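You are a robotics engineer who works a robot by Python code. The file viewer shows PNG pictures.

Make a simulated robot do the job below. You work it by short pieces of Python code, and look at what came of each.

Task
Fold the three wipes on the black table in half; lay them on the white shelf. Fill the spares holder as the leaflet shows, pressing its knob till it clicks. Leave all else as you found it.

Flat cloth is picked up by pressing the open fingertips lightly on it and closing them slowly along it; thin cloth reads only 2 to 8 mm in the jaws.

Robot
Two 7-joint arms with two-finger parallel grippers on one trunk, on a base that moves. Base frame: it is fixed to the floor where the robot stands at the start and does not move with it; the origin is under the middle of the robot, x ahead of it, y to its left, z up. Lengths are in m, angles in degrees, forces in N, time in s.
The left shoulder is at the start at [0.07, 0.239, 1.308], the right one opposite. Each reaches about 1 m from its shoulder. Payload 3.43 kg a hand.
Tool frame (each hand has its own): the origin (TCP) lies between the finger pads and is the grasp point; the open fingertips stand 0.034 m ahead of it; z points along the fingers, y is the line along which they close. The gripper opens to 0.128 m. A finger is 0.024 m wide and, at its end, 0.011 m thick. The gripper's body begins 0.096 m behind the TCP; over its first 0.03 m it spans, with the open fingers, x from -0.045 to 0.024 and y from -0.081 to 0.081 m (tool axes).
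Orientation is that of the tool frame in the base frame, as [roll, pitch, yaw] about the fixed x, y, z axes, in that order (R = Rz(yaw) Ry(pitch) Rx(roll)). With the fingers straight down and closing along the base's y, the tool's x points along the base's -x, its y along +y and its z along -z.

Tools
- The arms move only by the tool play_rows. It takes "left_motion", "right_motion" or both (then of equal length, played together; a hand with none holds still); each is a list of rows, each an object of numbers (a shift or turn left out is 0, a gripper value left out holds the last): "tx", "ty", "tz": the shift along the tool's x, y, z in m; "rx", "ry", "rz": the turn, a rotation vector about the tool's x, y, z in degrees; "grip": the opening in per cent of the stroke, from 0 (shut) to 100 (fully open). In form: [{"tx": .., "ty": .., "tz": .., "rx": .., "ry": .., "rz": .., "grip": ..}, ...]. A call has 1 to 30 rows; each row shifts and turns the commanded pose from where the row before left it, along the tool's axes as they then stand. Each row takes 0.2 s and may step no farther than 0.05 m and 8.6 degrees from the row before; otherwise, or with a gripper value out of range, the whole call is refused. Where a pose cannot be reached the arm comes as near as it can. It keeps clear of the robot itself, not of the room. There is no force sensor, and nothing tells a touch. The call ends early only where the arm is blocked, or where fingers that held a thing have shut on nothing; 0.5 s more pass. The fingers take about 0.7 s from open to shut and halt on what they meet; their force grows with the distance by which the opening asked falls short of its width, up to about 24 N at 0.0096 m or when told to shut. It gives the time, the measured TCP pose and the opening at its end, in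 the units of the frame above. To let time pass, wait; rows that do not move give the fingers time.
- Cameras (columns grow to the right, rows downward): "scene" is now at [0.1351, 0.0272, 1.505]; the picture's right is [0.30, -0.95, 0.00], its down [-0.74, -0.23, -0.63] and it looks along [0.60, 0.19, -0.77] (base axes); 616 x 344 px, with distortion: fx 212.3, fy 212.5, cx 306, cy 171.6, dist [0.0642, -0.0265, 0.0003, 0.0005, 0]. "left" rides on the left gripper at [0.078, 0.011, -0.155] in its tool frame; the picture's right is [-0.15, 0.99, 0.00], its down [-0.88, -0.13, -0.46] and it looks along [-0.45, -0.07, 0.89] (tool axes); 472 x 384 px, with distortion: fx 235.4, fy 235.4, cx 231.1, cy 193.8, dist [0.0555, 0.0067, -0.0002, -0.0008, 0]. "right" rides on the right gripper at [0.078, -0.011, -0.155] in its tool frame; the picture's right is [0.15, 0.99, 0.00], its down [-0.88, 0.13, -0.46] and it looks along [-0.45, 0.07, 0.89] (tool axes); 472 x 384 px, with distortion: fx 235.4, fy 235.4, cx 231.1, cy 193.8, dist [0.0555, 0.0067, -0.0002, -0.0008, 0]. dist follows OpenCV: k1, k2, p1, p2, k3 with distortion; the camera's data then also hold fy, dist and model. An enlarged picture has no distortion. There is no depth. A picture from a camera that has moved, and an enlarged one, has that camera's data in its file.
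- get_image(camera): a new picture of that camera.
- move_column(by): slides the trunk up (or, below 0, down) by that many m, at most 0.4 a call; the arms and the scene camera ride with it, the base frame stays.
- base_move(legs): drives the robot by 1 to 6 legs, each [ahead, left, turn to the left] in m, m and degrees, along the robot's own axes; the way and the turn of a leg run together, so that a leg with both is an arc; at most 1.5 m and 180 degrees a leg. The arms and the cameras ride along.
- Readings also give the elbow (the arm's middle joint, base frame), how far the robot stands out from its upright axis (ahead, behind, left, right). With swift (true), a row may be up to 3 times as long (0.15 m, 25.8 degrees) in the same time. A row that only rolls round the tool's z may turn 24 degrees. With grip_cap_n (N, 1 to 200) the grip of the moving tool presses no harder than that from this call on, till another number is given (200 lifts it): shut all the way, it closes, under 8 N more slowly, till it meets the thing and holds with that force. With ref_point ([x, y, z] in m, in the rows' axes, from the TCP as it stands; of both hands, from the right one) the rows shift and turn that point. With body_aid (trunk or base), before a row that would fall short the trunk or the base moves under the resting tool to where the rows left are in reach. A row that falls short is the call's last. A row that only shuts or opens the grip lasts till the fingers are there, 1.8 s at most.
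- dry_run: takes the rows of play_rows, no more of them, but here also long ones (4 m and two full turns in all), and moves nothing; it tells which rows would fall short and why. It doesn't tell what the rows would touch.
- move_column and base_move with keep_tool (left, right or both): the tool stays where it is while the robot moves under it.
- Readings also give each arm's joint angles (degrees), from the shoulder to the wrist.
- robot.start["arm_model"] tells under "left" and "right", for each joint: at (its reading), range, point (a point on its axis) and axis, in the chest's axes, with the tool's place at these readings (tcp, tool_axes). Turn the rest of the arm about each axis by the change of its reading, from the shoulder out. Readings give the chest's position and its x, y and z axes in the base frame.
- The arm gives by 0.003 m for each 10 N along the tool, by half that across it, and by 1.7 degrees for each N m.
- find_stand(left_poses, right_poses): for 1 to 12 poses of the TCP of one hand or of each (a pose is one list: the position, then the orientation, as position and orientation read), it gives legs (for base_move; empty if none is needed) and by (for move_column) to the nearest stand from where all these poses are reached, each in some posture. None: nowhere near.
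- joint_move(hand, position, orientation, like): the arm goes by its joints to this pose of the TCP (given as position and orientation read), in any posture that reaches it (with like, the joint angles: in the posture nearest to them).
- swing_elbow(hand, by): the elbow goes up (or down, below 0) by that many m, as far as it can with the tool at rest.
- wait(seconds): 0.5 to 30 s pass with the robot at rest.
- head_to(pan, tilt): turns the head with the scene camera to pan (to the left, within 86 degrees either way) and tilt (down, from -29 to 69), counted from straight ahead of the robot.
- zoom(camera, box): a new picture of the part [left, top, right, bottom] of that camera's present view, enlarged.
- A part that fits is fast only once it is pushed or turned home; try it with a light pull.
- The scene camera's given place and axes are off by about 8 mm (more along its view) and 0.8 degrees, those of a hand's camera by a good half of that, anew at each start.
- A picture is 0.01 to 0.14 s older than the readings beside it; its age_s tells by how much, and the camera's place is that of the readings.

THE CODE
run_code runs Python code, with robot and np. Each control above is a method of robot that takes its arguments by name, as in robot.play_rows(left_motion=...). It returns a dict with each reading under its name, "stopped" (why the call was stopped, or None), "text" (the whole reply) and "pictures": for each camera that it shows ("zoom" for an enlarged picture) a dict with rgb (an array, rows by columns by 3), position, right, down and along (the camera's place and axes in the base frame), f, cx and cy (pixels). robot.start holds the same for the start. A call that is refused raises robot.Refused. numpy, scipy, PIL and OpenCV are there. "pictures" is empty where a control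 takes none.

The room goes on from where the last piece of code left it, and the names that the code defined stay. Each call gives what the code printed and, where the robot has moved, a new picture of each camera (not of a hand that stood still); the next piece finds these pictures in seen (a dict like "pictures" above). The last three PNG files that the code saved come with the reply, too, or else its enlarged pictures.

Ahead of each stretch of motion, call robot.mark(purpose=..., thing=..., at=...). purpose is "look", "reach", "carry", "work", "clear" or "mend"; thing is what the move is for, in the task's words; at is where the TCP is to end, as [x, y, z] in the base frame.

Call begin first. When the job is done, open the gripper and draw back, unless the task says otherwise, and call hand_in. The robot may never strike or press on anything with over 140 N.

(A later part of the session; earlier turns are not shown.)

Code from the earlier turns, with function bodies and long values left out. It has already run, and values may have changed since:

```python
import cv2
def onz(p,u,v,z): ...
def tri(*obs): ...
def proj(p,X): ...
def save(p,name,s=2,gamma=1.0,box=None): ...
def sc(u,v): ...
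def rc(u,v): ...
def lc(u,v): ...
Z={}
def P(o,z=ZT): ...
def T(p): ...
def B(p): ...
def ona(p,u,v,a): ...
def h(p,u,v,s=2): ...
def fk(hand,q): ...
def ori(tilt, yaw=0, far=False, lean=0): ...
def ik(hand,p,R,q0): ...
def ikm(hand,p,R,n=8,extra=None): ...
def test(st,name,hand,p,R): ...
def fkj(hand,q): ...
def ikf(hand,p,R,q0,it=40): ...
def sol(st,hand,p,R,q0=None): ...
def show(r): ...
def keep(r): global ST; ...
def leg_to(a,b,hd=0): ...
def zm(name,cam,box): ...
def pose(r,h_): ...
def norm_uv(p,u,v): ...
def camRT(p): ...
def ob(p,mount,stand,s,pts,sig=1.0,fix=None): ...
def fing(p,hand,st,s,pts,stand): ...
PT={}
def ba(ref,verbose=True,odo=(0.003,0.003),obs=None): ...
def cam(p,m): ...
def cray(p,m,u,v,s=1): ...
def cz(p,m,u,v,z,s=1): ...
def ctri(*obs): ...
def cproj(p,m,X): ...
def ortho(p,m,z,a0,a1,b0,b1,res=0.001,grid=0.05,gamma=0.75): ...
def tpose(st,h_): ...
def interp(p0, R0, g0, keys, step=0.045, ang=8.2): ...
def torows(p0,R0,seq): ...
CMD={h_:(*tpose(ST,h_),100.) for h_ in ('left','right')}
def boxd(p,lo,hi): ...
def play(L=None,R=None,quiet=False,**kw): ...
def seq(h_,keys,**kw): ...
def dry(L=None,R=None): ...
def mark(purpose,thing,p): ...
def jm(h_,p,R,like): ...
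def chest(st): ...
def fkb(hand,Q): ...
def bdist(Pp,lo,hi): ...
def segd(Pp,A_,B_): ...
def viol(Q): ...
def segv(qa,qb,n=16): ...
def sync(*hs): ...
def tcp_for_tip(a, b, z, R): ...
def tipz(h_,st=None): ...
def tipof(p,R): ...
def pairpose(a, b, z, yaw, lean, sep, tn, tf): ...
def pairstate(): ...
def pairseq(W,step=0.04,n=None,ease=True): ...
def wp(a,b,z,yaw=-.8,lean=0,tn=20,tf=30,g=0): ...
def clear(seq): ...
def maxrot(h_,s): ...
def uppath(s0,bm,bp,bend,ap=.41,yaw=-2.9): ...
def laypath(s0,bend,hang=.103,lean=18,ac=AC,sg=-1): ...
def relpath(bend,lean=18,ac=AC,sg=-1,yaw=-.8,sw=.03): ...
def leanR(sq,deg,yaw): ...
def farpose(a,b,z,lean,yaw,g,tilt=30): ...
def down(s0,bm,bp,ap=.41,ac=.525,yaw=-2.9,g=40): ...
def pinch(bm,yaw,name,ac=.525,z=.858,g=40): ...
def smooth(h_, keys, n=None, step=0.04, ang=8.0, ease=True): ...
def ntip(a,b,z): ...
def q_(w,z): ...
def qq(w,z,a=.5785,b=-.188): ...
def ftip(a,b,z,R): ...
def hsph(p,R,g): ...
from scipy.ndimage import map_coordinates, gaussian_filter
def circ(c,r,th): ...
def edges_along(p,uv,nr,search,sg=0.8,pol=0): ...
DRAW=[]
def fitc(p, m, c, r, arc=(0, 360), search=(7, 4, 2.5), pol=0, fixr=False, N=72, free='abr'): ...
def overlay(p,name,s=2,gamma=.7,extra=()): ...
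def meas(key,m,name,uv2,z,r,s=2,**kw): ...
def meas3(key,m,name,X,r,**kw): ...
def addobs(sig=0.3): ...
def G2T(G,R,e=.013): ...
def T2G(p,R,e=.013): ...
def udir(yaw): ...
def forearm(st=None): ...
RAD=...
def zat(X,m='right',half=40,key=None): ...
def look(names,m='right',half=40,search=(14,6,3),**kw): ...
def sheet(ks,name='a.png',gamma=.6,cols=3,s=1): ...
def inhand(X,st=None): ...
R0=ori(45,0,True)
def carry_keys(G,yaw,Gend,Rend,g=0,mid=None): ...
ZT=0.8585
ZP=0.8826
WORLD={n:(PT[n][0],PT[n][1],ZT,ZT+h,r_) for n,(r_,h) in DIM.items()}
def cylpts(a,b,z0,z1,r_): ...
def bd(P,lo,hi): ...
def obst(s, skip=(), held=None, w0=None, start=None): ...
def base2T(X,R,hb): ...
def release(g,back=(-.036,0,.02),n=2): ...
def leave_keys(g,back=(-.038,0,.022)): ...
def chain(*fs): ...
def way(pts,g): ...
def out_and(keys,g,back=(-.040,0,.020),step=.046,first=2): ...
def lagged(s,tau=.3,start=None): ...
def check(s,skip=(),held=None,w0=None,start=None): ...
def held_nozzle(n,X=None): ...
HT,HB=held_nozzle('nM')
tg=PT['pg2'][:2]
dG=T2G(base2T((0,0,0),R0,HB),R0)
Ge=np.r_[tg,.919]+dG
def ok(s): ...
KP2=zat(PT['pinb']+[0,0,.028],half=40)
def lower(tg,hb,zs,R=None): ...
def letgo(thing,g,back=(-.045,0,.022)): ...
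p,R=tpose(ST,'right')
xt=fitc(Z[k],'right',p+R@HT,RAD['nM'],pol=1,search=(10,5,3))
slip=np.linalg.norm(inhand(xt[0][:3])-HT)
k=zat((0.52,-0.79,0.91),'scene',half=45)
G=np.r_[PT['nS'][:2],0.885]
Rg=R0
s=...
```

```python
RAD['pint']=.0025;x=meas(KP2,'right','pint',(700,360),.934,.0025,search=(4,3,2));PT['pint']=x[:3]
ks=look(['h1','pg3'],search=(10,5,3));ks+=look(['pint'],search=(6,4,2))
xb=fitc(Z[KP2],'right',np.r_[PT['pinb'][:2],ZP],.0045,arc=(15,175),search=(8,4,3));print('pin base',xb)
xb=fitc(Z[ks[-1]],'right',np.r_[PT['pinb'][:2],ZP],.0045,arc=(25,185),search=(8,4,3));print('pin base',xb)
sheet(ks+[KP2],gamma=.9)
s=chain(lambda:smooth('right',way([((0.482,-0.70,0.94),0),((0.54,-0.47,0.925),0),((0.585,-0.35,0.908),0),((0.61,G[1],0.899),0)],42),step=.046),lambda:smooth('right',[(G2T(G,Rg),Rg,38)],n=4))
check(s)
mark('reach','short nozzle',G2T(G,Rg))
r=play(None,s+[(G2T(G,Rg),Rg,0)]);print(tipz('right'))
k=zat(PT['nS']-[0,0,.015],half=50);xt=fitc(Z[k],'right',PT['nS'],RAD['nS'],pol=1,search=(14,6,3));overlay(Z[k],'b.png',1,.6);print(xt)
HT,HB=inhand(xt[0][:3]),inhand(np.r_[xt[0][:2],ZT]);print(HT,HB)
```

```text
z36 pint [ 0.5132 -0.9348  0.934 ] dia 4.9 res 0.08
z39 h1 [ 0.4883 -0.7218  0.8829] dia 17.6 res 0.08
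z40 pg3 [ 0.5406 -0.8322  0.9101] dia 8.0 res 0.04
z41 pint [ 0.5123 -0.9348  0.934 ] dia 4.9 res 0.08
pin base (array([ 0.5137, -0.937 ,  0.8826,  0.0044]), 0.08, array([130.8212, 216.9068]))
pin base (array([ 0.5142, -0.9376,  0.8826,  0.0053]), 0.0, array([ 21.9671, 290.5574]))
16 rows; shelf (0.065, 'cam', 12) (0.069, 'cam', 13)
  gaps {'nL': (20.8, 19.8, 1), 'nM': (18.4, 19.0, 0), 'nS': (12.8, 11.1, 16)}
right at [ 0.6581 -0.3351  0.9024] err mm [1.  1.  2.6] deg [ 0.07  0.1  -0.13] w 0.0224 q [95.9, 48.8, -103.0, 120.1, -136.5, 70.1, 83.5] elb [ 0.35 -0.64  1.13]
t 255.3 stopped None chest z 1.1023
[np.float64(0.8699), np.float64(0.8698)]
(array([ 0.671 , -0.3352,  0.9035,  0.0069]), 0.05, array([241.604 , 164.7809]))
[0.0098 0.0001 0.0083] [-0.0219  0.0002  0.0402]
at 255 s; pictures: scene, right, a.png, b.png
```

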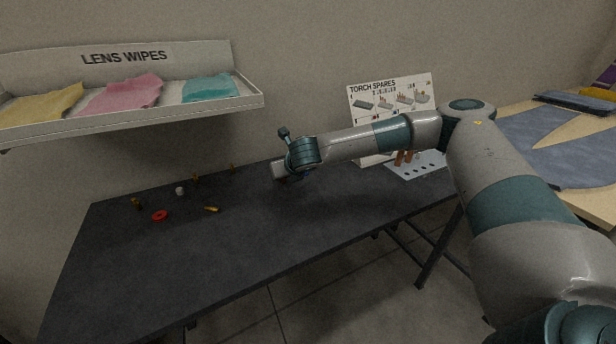

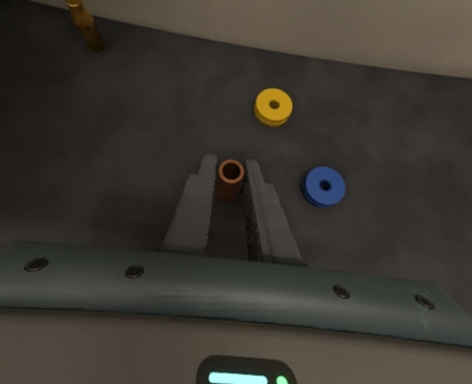

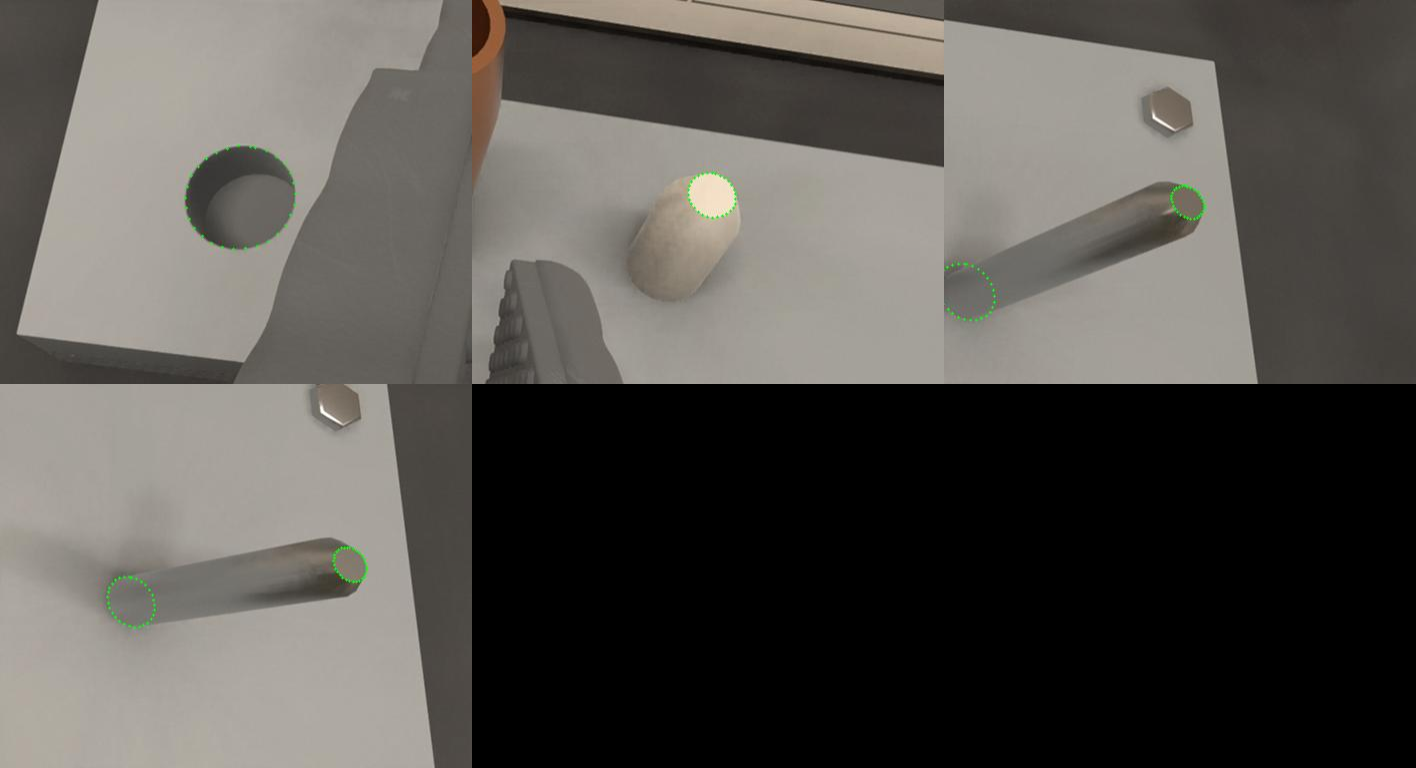

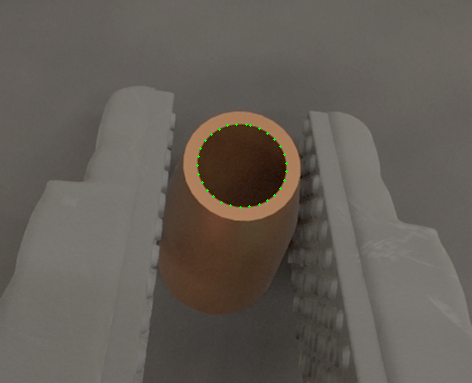

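```python
ks=look(['yel','blue','d4'],search=(10,5,3))
del WORLD['nS']
tg=PT['pg3'][:2];dG=T2G(base2T((0,0,0),R0,HB),R0);Ge=np.r_[tg,.919]+dG;Gn=T2G(*CMD['right'][:2])
s=chain(lambda:smooth('right',way([(Gn+[-.008,0,.018],0),((0.60,-0.40,0.935),0),((0.53,-0.55,0.953),0),((0.482,-0.70,0.96),0),((0.485,Ge[1],0.957),0)],0),step=.047),
  lambda:smooth('right',[(G2T(Ge,R0),R0,0)],n=4))
check(s,held=(.0115,HB),w0=.022)
if ok(s):
    mark('carry','short nozzle',base2T(np.r_[tg,ZP+.001],R0,HB))
    r=play(None,s);p,R=tpose(ST,'right');print('base',p+R@HB,tg)
    k=zat(p+R@HT-[0,0,.015],half=50);xt=fitc(Z[k],'right',p+R@HT,RAD['nS'],pol=1,search=(10,5,3));print(inhand(xt[0][:3]),HT)
    ks=look(['pint','h1'],search=(10,5,3));sheet(ks+[k],'b.png',.8)
    k=zat(p+R@HB,'scene',half=45);save(Z[k],'a.png',2,.8)
```

```text
z43 yel [ 0.7617 -0.3733  0.8697] dia 36.2 res 0.1
z44 blue [ 0.683  -0.4236  0.8697] dia 36.2 res 0.1
z45 d4 [ 0.8037 -0.1927  0.9   ] dia 12.2 res 0.16
18 rows; shelf (0.058, 'cam', 0) (0.064, 'cam', 1)
  gaps {'nM': (15.2, 12.6, 17), 'pg3': (9.0, 9.4, 20)}
dry: every row is in reach
right at [ 0.5282 -0.8322  0.9628] err mm [ 0.2 -0.4 -0.1] deg [ 0.14  0.1  -0.16] w 0.0224 q [106.8, 96.8, -100.2, 91.2, -87.2, 51.8, -6.4] elb [ 0.03 -0.77  1.09]
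t 260.1 stopped None chest z 1.105
base [ 0.5411 -0.8323  0.9189] [ 0.541 -0.832]
[0.0098 0.0002 0.0083] [0.0098 0.0001 0.0083]
z47 pint [ 0.5133 -0.9354  0.934 ] dia 5.0 res 0.1
z48 h1 [ 0.4888 -0.7217  0.8829] dia 17.7 res 0.06
at 260 s; pictures: scene, right, b.png, a.png
```

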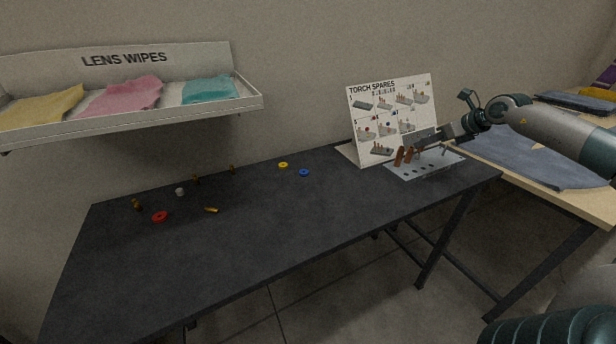

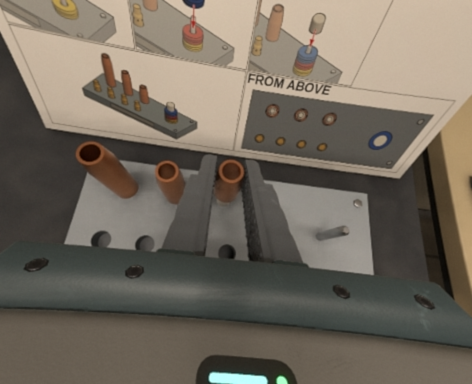

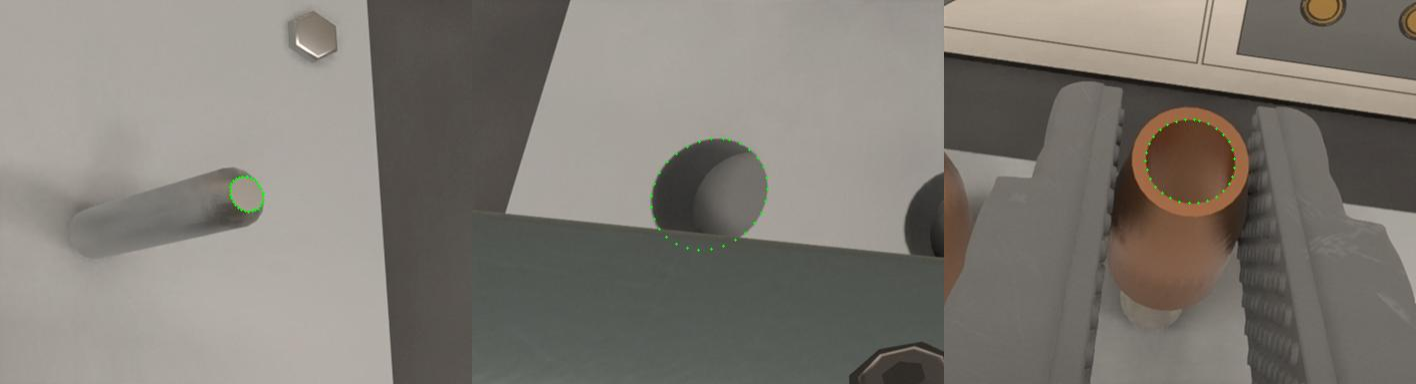

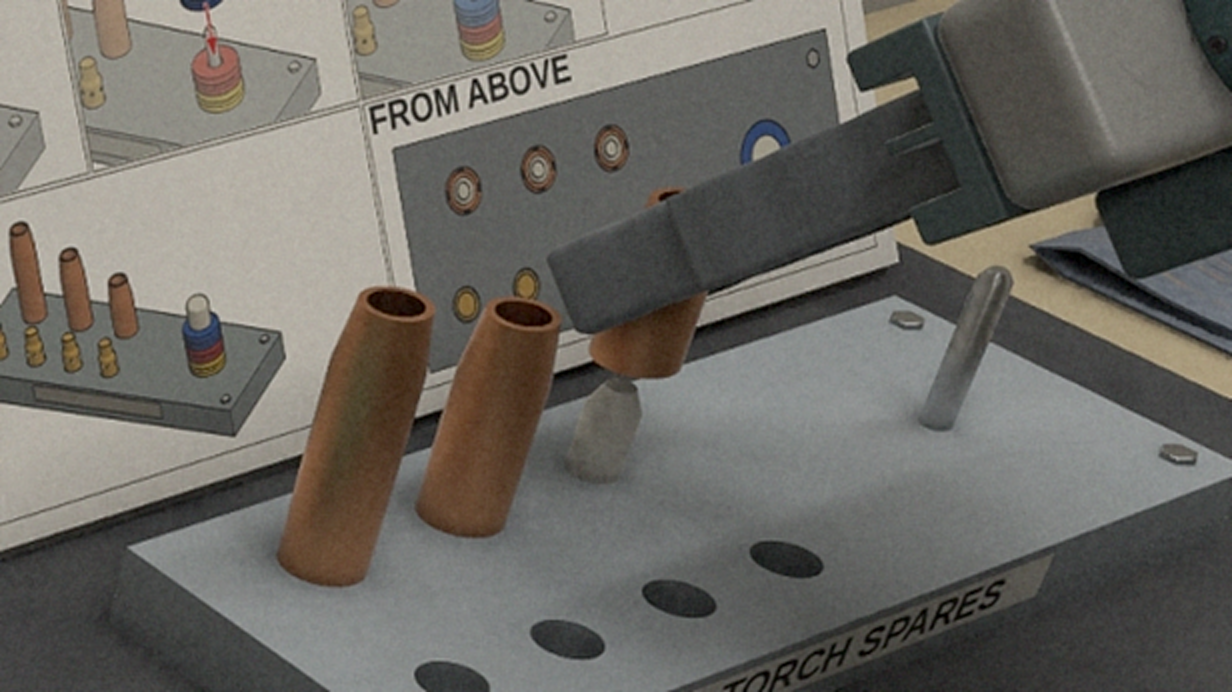

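```python
s=lower(tg,HB,[(.912,1),(.903,1),(.889,2),(ZP+.0006,1)])
r=play(None,s);p,R=tpose(ST,'right');print('base',p+R@HB,tg)
k=zat(p+R@HT-[0,0,.015],half=50);xt=fitc(Z[k],'right',p+R@HT,RAD['nS'],pol=1,search=(10,5,3));slip=np.linalg.norm(inhand(xt[0][:3])-HT);print('slip',slip)
assert slip<.0015 and abs((p+R@HB)[2]-ZP-.001)<.0015
r=letgo('short nozzle',23,back=(-.05,0,.022))
WORLD['nS']=(*PT['pg3'][:2],ZP,ZP+.045,.0125);del WORLD['pg3']
k=zat((0.52,-0.79,0.91),'scene',half=45);save(Z[k],'b.png',2,.8)
ks=look(['pint','h1','h2'],search=(10,5,3));sheet(ks,'a.png',.8)
addobs();ba(4,verbose=['d1','d2','d4','h1','h2','h3','h4','pint','yel','blue'])
print([j['range'] for j in robot.start['arm_model']['right']['joints']] if 'joints' in robot.start['arm_model']['right'] else robot.start['arm_model']['right'])
```

```text
right at [ 0.5287 -0.8311  0.9276] err mm [0.6 0.7 0.5] deg [-0.07 -0.2  -0.17] w 0.0224 q [103.6, 97.1, -103.0, 91.8, -87.0, 45.4, -6.8] elb [ 0.03 -0.77  1.09]
t 261.6 stopped None chest z 1.105
base [ 0.5418 -0.8314  0.8838] [ 0.541 -0.832]
slip 0.00013283206178878445
right at [ 0.4791 -0.8309  0.9487] err mm [ 1.1  0.9 -0.4] deg [-0.07 -0.2  -0.17] w 0.0294 q [107.0, 103.7, -100.2, 97.5, -88.1, 51.7, -7.2] elb [-0.02 -0.76  1.08]
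t 263.1 stopped None chest z 1.1042
z52 pint [ 0.5128 -0.9351  0.934 ] dia 4.9 res 0.09
z53 h1 [ 0.4888 -0.722   0.8829] dia 17.6 res 0.07
z54 h2 [ 0.4883 -0.7618  0.8829] dia 17.6 res 0.07
rms 0.64 bad [('pint', 'right', 4, np.float64(3.7))]
scene [ 0.0054 -0.0013  0.0005 -0.0108 -0.0036  0.011 ] [0.0006 0.0006 0.0004 0.0006 0.0007 0.0003]
left [-0.0045 -0.0042 -0.0027 -0.0066  0.0056 -0.0014] [0.0004 0.0004 0.0005 0.0013 0.0013 0.0012]
right [ 0.0009  0.0008  0.0039 -0.0126  0.0027  0.0111] [0.0002 0.0002 0.0005 0.0006 0.0005 0.0003]
{0: array([-0.0011, -0.0006,  0.0008]), 1: array([-0.0007,  0.0004,  0.0006]), 2: array([-0.0005,  0.0002,  0.0004]), 3: array([-0.    , -0.0001,  0.001 ])}
{'cloth': (np.float64(0.8598), np.float64(0.0006)), 'dif': (np.float64(0.9001), np.float64(0.0005)), 'hold': (np.float64(0.8828), np.float64(0.0005)), 'peg': (np.float64(0.9098), np.float64(0.0006)), 'rim': (np.float64(1.1966), np.float64(0.0009)), 'rol': (np.float64(0.8704), np.float64(0.0006)), 'sfl': (np.float64(1.1805), np.float64(0.0018)), 'stop': (np.float64(1.2687), np.float64(0.0009))}
blue [ 0.6829 -0.4236  0.8701] [0.0003 0.0003 0.0005]
d1 [0.7478 0.0887 0.9   ] [0.0003 0.0002 0.0006]
d2 [ 0.8012 -0.0711  0.9002] [0.0003 0.0002 0.0004]
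d4 [ 0.8037 -0.1926  0.9001] [0.0003 0.0002 0.0005]
h1 [ 0.4885 -0.7218  0.8828] [0.0002 0.0002 0.0005]
h2 [ 0.4881 -0.7618  0.8827] [0.0002 0.0002 0.0004]
h3 [ 0.4875 -0.8017  0.8828] [0.0003 0.0003 0.0006]
h4 [ 0.4869 -0.8417  0.8828] [0.0002 0.0003 0.0005]
pint [ 0.5136 -0.9367  0.9322] [0.0003 0.0003 0.0005]
yel [ 0.7614 -0.3733  0.8701] [0.0004 0.0002 0.0006]
{'at': [86.69, 14.49, -83.93, 119.69, -90.36, 96.14, -74.94], 'range': [[-66.0, 170.0], [-23.0, 147.0], [-147.0, 147.0], [2.0, 144.0], [-164.0, 164.0], [-115.0, 115.0], [-172.0, 172.0]], 'point': [[0.065, -0.1654, 0.0003], [0.065, -0.2415, 0.0002], [0.1893, -0.2737, -0.0065], [0.4875, -0.3172, -0.0192], [0.4912, -0.2053, -0.0076], [0.4321, 0.0144, 0.017], [0.4325, 0.0146, -0.038]], 'axis': [[0.0, -1.0, -0.0016], [-0.0539, 0.0016, -0.9985], [0.9668, -0.25, -0.0526], [0.0271, -0.104, 0.9942], [-0.2581, 0.9601, 0.1075], [-0.9659, -0.2589, -0.007], [0.0066, 0.0024, -1.0]], 'slides': [False, False, False, False, False, False, False], 'tcp': [0.4337, 0.015, -0.219], 'tool_axes': [[-1.0, 0.0009, -0.0066], [0.0009, 1.0, 0.0024], [0.0066, 0.0024, -1.0]]}
at 263 s; pictures: scene, right, b.png, a.png
```

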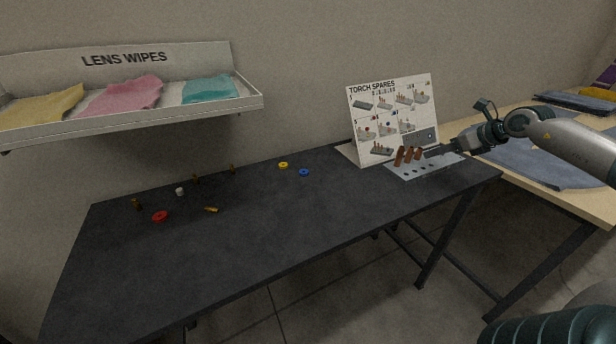

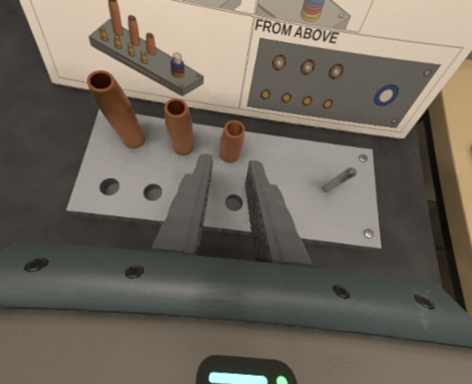

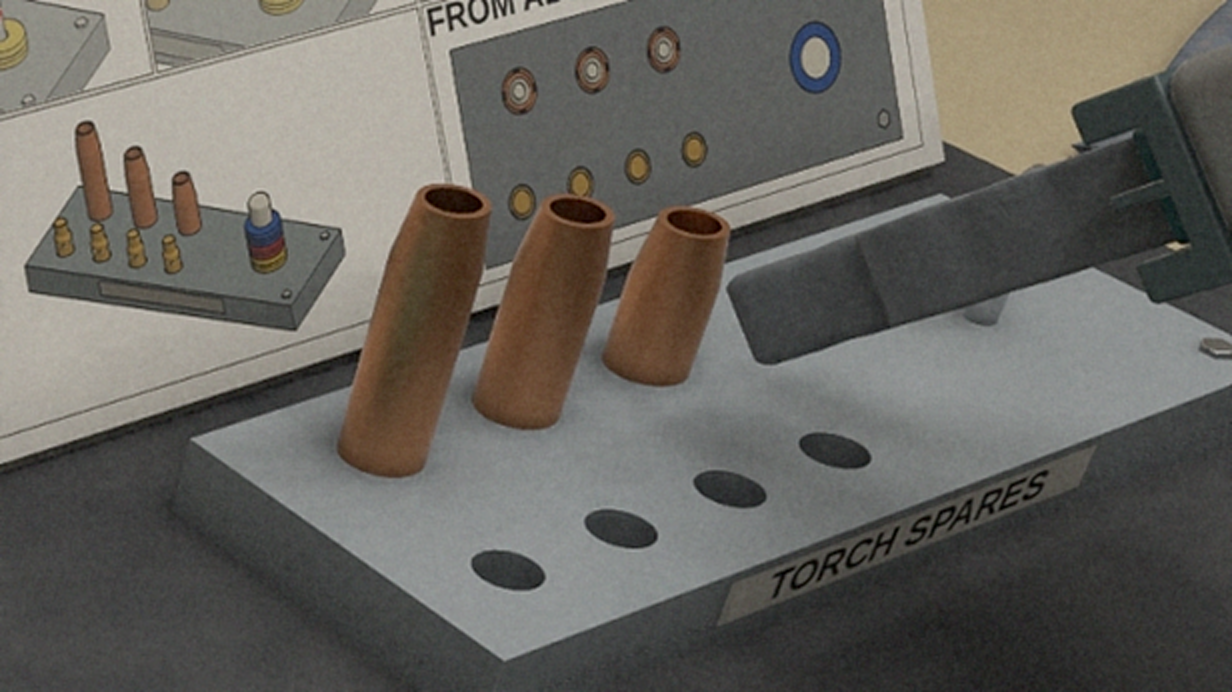

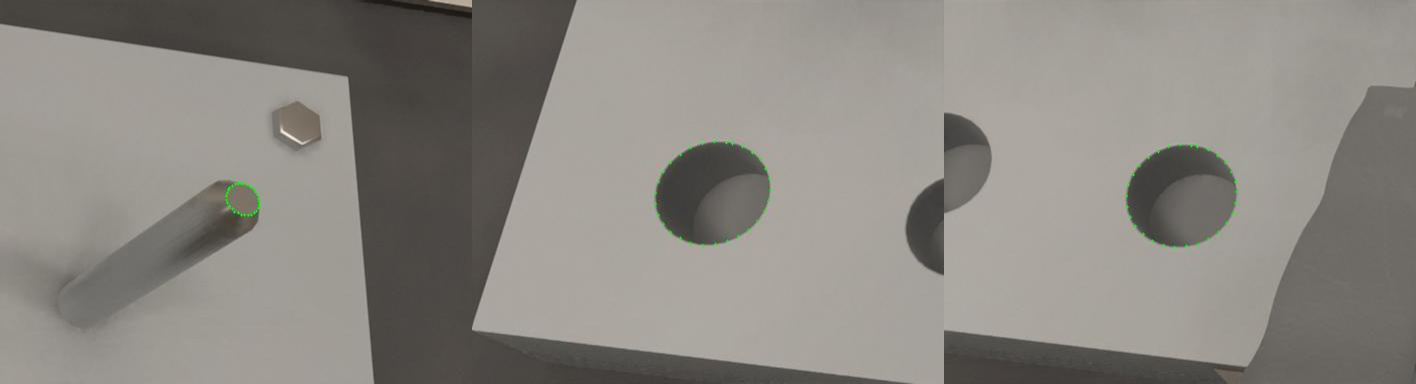

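```python
ks=look(['h4'],search=(10,5,3))
G=np.r_[PT['d4'][:2],0.891];Rg=ori(45,6,True);u=udir(6)
s=chain(lambda:smooth('right',way([((0.485,-0.72,0.94),0),((0.565,-0.45,0.925),2),((0.635,-0.265,0.912),5),(G-u*.10+[0,-.003,.012],6),(G-u*.06+[0,0,.006],6)],34),step=.046),lambda:smooth('right',[(G2T(G,Rg),Rg,30)],n=4))
check(s)
def held_dif(X,n='d4',name='b.png'):
    k=zat(np.array(X)-[0,0,.015],half=40);xt=fitc(Z[k],'right',X,RAD['d4'],search=(14,6,3));overlay(Z[k],name,2,.6);print(xt);return k,xt
if ok(s):
    mark('reach','diffuser',G2T(G,Rg))
    r=play(None,s+[(G2T(G,Rg),Rg,0)]);print(tipz('right'),forearm())
    k,xt=held_dif(PT['d4']);HT,HB=inhand(xt[0][:3]),inhand(np.r_[xt[0][:2],ZT]);print(HT,HB)
```

```text
z55 h4 [ 0.4871 -0.8416  0.8828] dia 17.7 res 0.08
21 rows; shelf (0.025, 'wrist', 15) (0.025, 'wrist', 17)
  gaps {'nM': (21.8, 20.9, 1), 'nS': (21.1, 21.3, 1), 'd4': (11.1, 10.4, 21), 'nL': (99.0, 21.9, 4)}
dry: every row is in reach
right at [ 0.7888 -0.1919  0.9079] err mm [-0.1  2.2  2.1] deg [ 0.3  -0.17  0.28] w 0.0148 q [94.1, 26.1, -100.9, 90.2, -129.7, 60.6, 72.8] elb [ 0.44 -0.5   1.13]
t 268.8 stopped None chest z 1.1043
[np.float64(0.8755), np.float64(0.8754)] 0.019
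(array([ 0.8042, -0.1913,  0.9001,  0.0066]), 0.24, array([238.4918, 149.0582]))
[0.0053 0.0011 0.0164] [-0.0242  0.0013  0.0457]
at 269 s; pictures: scene, right, b.png
```

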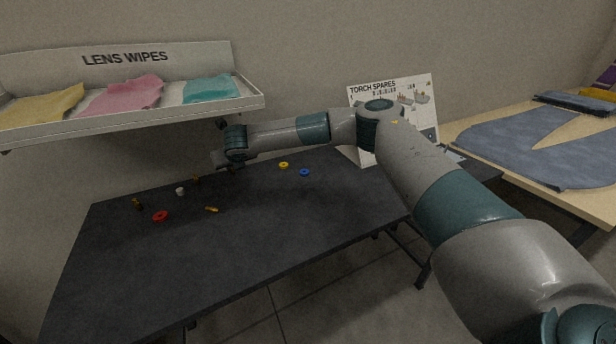

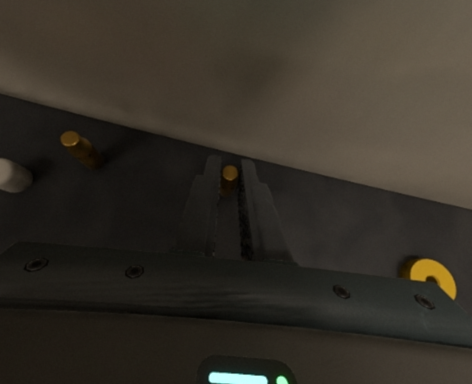

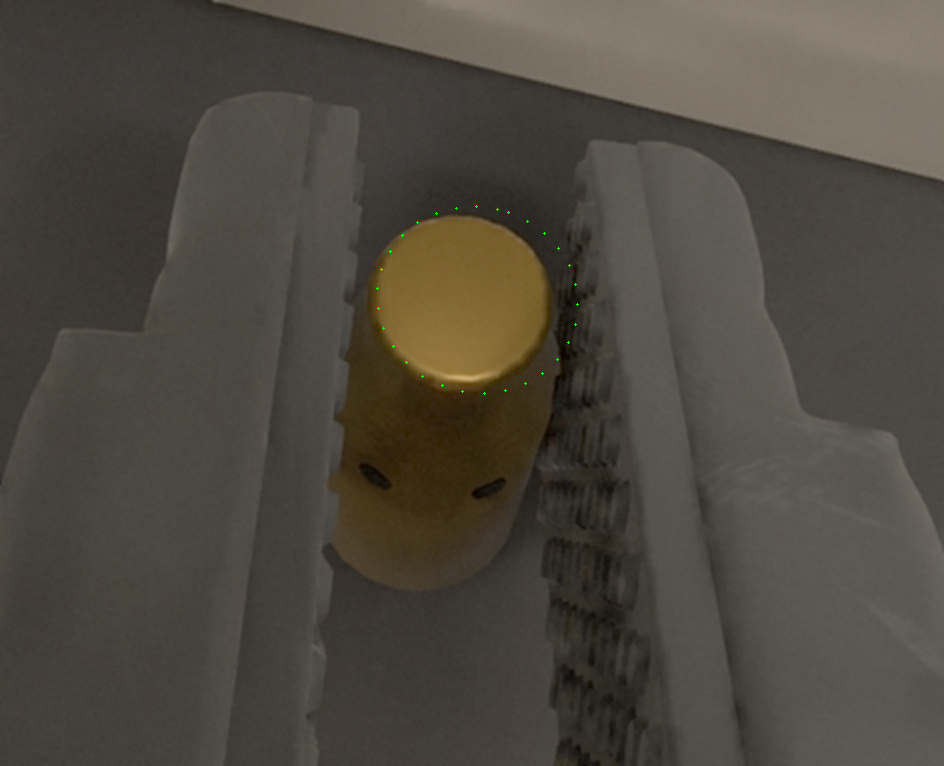

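```python
def fit_dif(k,Xt,Xb=None):
    DRAW[:]=[d for d in DRAW if d[0]!=id(Z[k])]
    # start from the bright top's centroid
    p=Z[k];uv=cproj(p,'right',np.array(Xt))[0];im=gaussian_filter(p['rgb'].astype(float),(1,1,0));y=im[...,0]-im[...,2]
    yy,xx=np.mgrid[:y.shape[0],:y.shape[1]];near=np.hypot(xx-uv[0],yy-uv[1])<70;m=(y>.72*np.percentile(y[near],92))&near
    nn,lab,stt,cen=cv2.connectedComponentsWithStats(m.astype(np.uint8));c=cen[1+np.argmax(stt[1:,4])]
    X0=cz(p,'right',*c,Xt[2],1);xt=fitc(p,'right',X0,.0059,search=(5,3,2),pol=-1)
    Xb=np.r_[xt[0][:2],Xt[2]-.0415] if Xb is None else Xb
    xb=fitc(p,'right',Xb+[0,0,.001],.0079,arc=(115,245),search=(8,4,3),fixr=True)
    print('top',xt[0].round(4),xt[1],'base',xb[0].round(4),xb[1]);return xt,xb
xt,xb=fit_dif(k,PT['d4']);overlay(Z[k],'b.png',2,.6)
HT,HB=inhand(xt[0][:3]),inhand(np.r_[xt[0][:2],ZT]);print(HT,HB,inhand(xb[0][:3]))
del WORLD['d4']
tg=PT['h4'][:2];dG=T2G(base2T((0,0,0),R0,HB),R0);Ge=np.r_[tg,ZP+.008]+dG;Gn=T2G(*CMD['right'][:2]);print(Ge)
s=smooth('right',way([(Gn+[-.012,-.001,.008],6),((0.72,-0.215,0.912),5),((0.63,-0.29,0.925),4),((0.555,-0.46,0.94),2),((0.478,-0.68,0.945),0),((0.478,Ge[1]+.03,0.938),0),(Ge,0)],0),step=.046)
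check(s,held=(.008,HB),w0=.015);ok(s)
```

```text
top [ 0.804  -0.1902  0.9001  0.0058] 0.31 base [ 0.8038 -0.1905  0.8596  0.0079] 0.12
[ 0.0053 -0.      0.0164] [-0.0242  0.0002  0.0457] [-0.0236  0.0005  0.0447]
[ 0.4866 -0.8415  0.9252]
19 rows; shelf (0.015, 'wrist', 1) (0.016, 'wrist', 3)
  gaps {'nS': (24.3, 99.0, -1)}
dry: every row is in reach
at 269 s; pictures: scene, b.png
```

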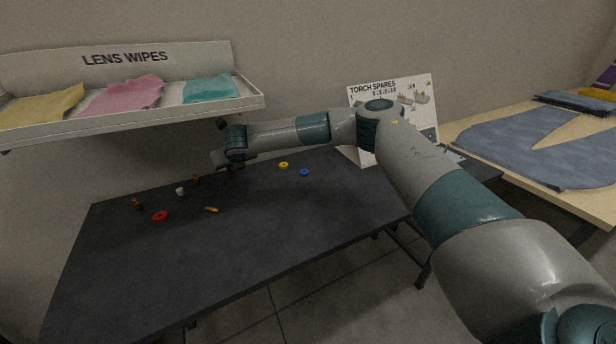

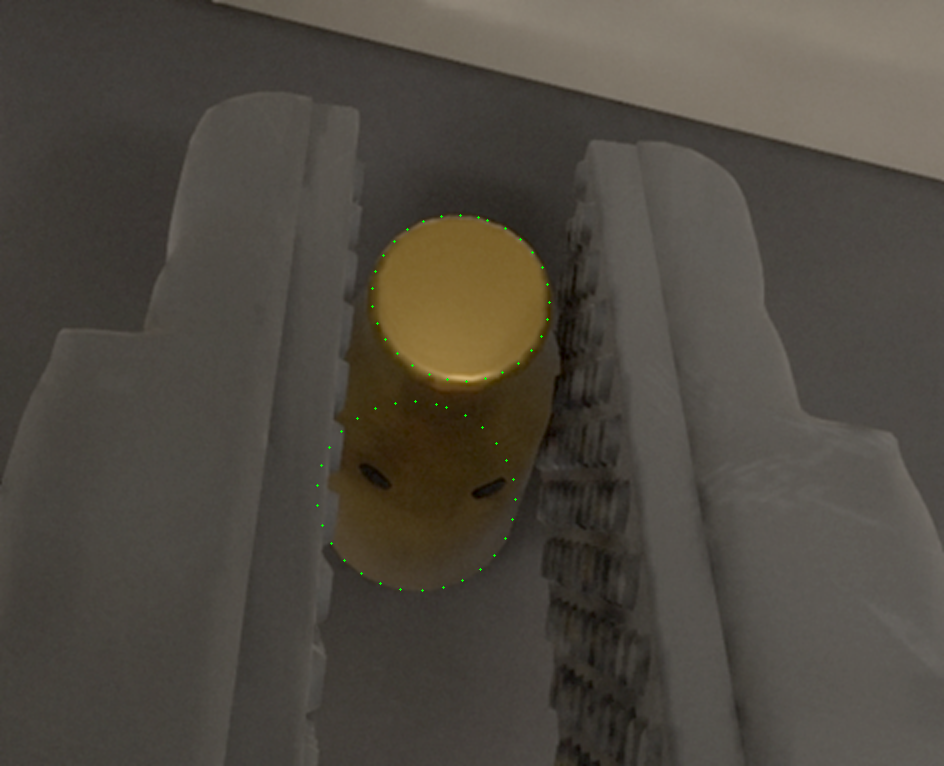

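```python
HBv=inhand(xb[0][:3])
mark('carry','diffuser',base2T(np.r_[tg,0.869],R0,HB))
r=play(None,s)
def align_dif(hn,name='a.png'):
    p,R=tpose(ST,'right');k=zat(p+R@(HT+HB)/2-[0,0,.006],half=40);P=Z[k]
    xt=fitc(P,'right',p+R@HT,.0059,search=(5,3,2),pol=-1);xb=fitc(P,'right',p+R@HBv,.0079,arc=(120,240),search=(4,3,2),fixr=True)
    xh=fitc(P,'right',PT[hn],.00882,arc=(125,235),search=(7,4,2),fixr=True,pol=1)
    print('in hand top',inhand(xt[0][:3]),HT,'base',inhand(xb[0][:3]),HBv)
    print('top',xt[0][:3].round(4),'base',xb[0][:3].round(4),xb[1],'hole',xh[0][:3].round(4),xh[1],PT[hn]);overlay(P,name,2,.7);return xt,xb,xh
xt,xb,xh=align_dif('h4')
ks=look(['h2','h1'],search=(8,4,2))
k=zat(PT['h4']+[0,0,.012],'scene',half=30);save(Z[k],'b.png',2,.8)
```

```text
right at [ 0.4724 -0.8403  0.9396] err mm [ 0.7  1.2 -0.5] deg [-0.21 -0.   -0.11] w 0.0148 q [108.8, 104.5, -102.5, 96.4, -87.5, 51.5, -9.5] elb [-0.02 -0.76  1.07]
t 274.0 stopped None chest z 1.1045
in hand top [0.0051 0.0002 0.0162] [ 0.0053 -0.      0.0164] base [-0.0237  0.0007  0.0447] [-0.0236  0.0005  0.0447]
top [ 0.4874 -0.8406  0.9318] base [ 0.4872 -0.8412  0.8913] 0.15 hole [ 0.4869 -0.8417  0.8828] 0.09 [ 0.4869 -0.8417  0.8828]
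z58 h2 [ 0.4879 -0.7618  0.8827] dia 17.7 res 0.09
z59 h1 [ 0.4884 -0.7218  0.8828] dia 17.6 res 0.09
at 274 s; pictures: scene, right, a.png, b.png
```

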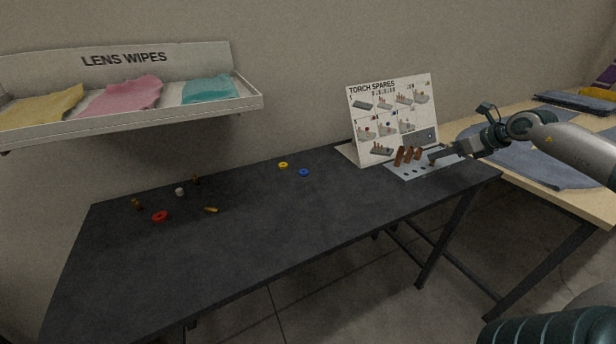

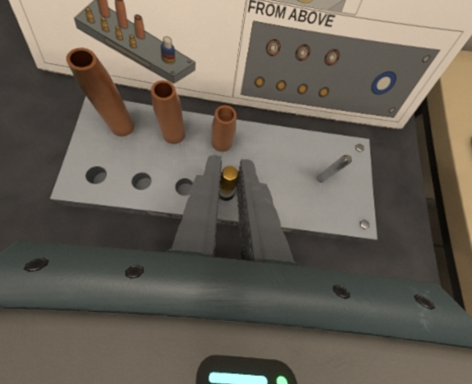

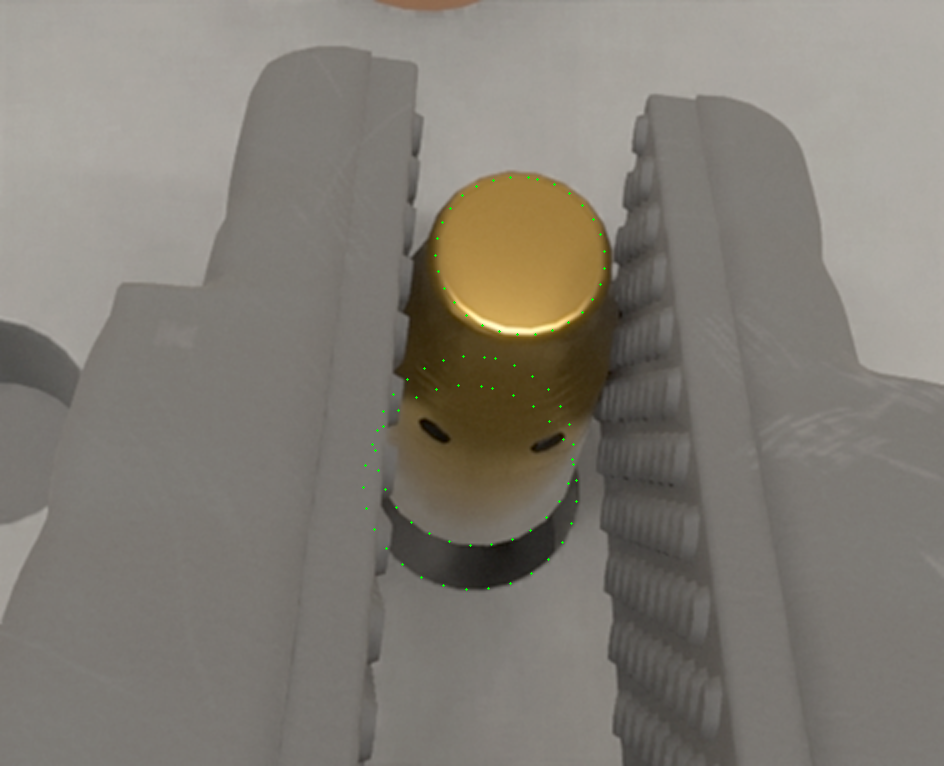

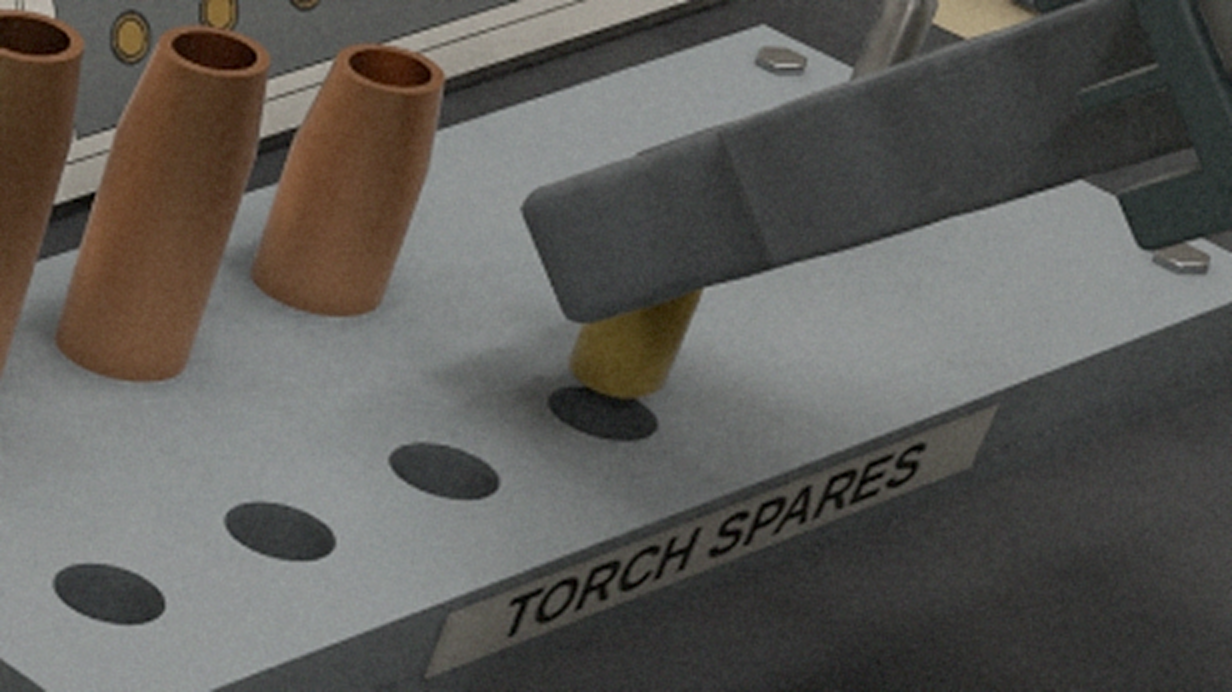

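```python
def insert_dif(xb,xh,zend):
    sync('right');p,R,_=CMD['right'];d=np.r_[xh[0][:2]-xb[0][:2],0];zb=(p+R@HB)[2]
    s=seq('right',[(p+d+[0,0,ZP+.003-zb],R,0,1),(p+d+[0,0,ZP-.003-zb],R,0,2)]);r=play(None,s)
    p1,R1=tpose(ST,'right');k=zat(p1+R1@(HT+HB)/2-[0,0,.006],half=40);xt=fitc(Z[k],'right',p1+R1@HT,.0059,search=(5,3,2),pol=-1);overlay(Z[k],'a.png',2,.7)
    sl=inhand(xt[0][:3])-HT;print('base',p1+R1@HB,'slip',sl)
    if abs((p1+R1@HB)[2]-(ZP-.003))>.0012 or np.linalg.norm(sl)>.001: print('CAUGHT?');return False
    q=CMD['right'][0];s=seq('right',[(q+[0,0,zend-(ZP-.003)],R,0,2)]);r=play(None,s);p1,R1=tpose(ST,'right');print('base',p1+R1@HB,tipz('right'));return True
good=insert_dif(xb,xh,0.8685)
k=zat(PT['h4']+[0,0,.012],'scene',half=30);save(Z[k],'b.png',2,.8)
```

```text
right at [ 0.472  -0.841   0.9292] err mm [-0.  -0.3  0.1] deg [0. 0. 0.] w 0.0148 q [108.1, 104.6, -103.6, 96.3, -87.2, 49.8, -9.9] elb [-0.03 -0.76  1.07]
t 275.4 stopped None chest z 1.1045
base [ 0.4872 -0.8414  0.8797] slip [-0.0001  0.0001 -0.0001]
right at [ 0.472  -0.8416  0.9186] err mm [-0.  -0.8  0.6] deg [0. 0. 0.] w 0.0148 q [107.5, 104.6, -104.7, 96.1, -87.0, 48.0, -10.3] elb [-0.03 -0.76  1.07]
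t 276.1 stopped None chest z 1.1045
base [ 0.4872 -0.842   0.8691] [np.float64(0.886), np.float64(0.8861)]
at 276 s; pictures: scene, right, a.png, b.png
```

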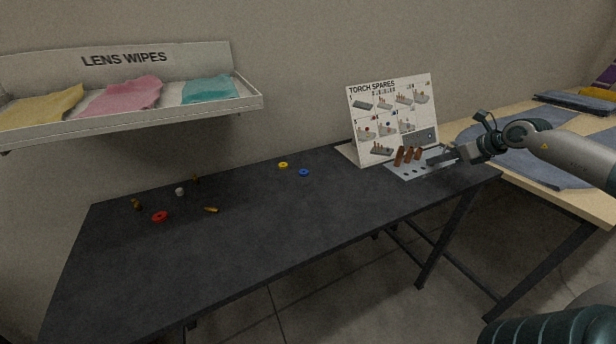

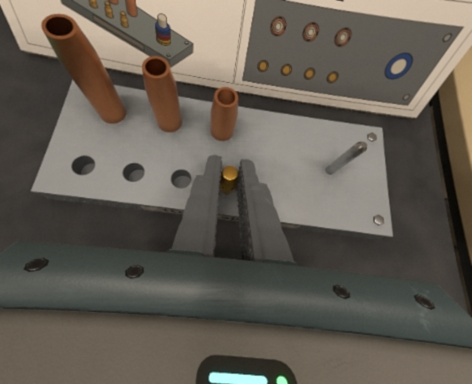

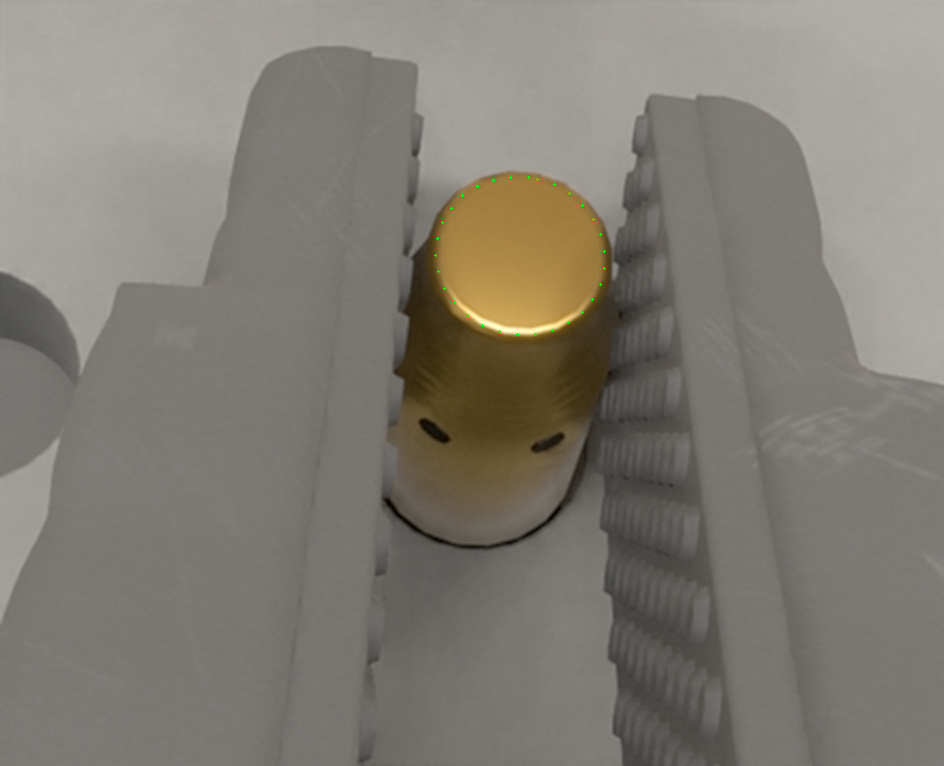

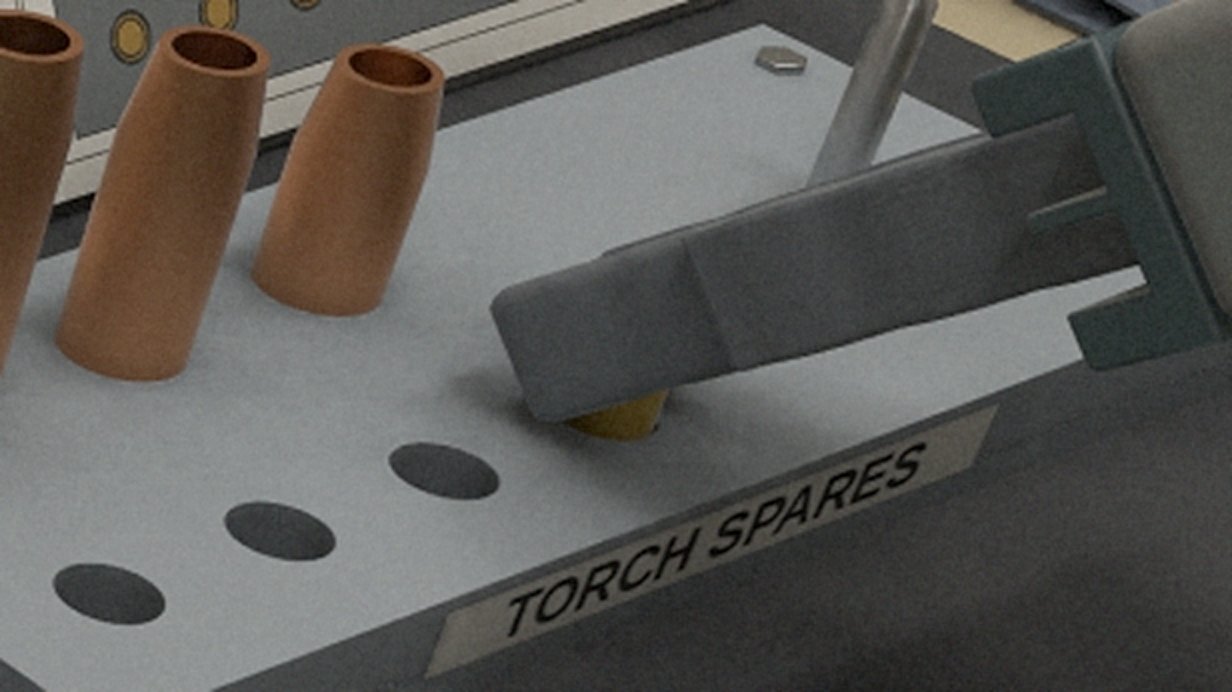

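```python
r=letgo('diffuser',18,back=(-.014,0,.04))
WORLD['d4']=(*PT['h4'][:2],ZP,.9087,.009)
Xc=np.array([0.6395,-0.0997,ZT+.008])
k1=zat(Xc,'scene',half=25);k2=zat(Xc,'left',half=25)
save(Z[k1],'a.png',2,.6);save(Z[k2],'b.png',2,.6)
k=zat(PT['h4']+[0,0,.012],'scene',half=30);save(Z[k],'c.png',1,.8)
```

```text
right at [ 0.458  -0.8412  0.9588] err mm [-0.  -0.5  0.8] deg [0.07 0.   0.07] w 0.0229 q [109.3, 106.0, -99.2, 97.5, -87.3, 55.3, -9.6] elb [-0.03 -0.76  1.07]
t 277.6 stopped None chest z 1.1047
at 278 s; pictures: scene, right, a.png, b.png, c.png
```

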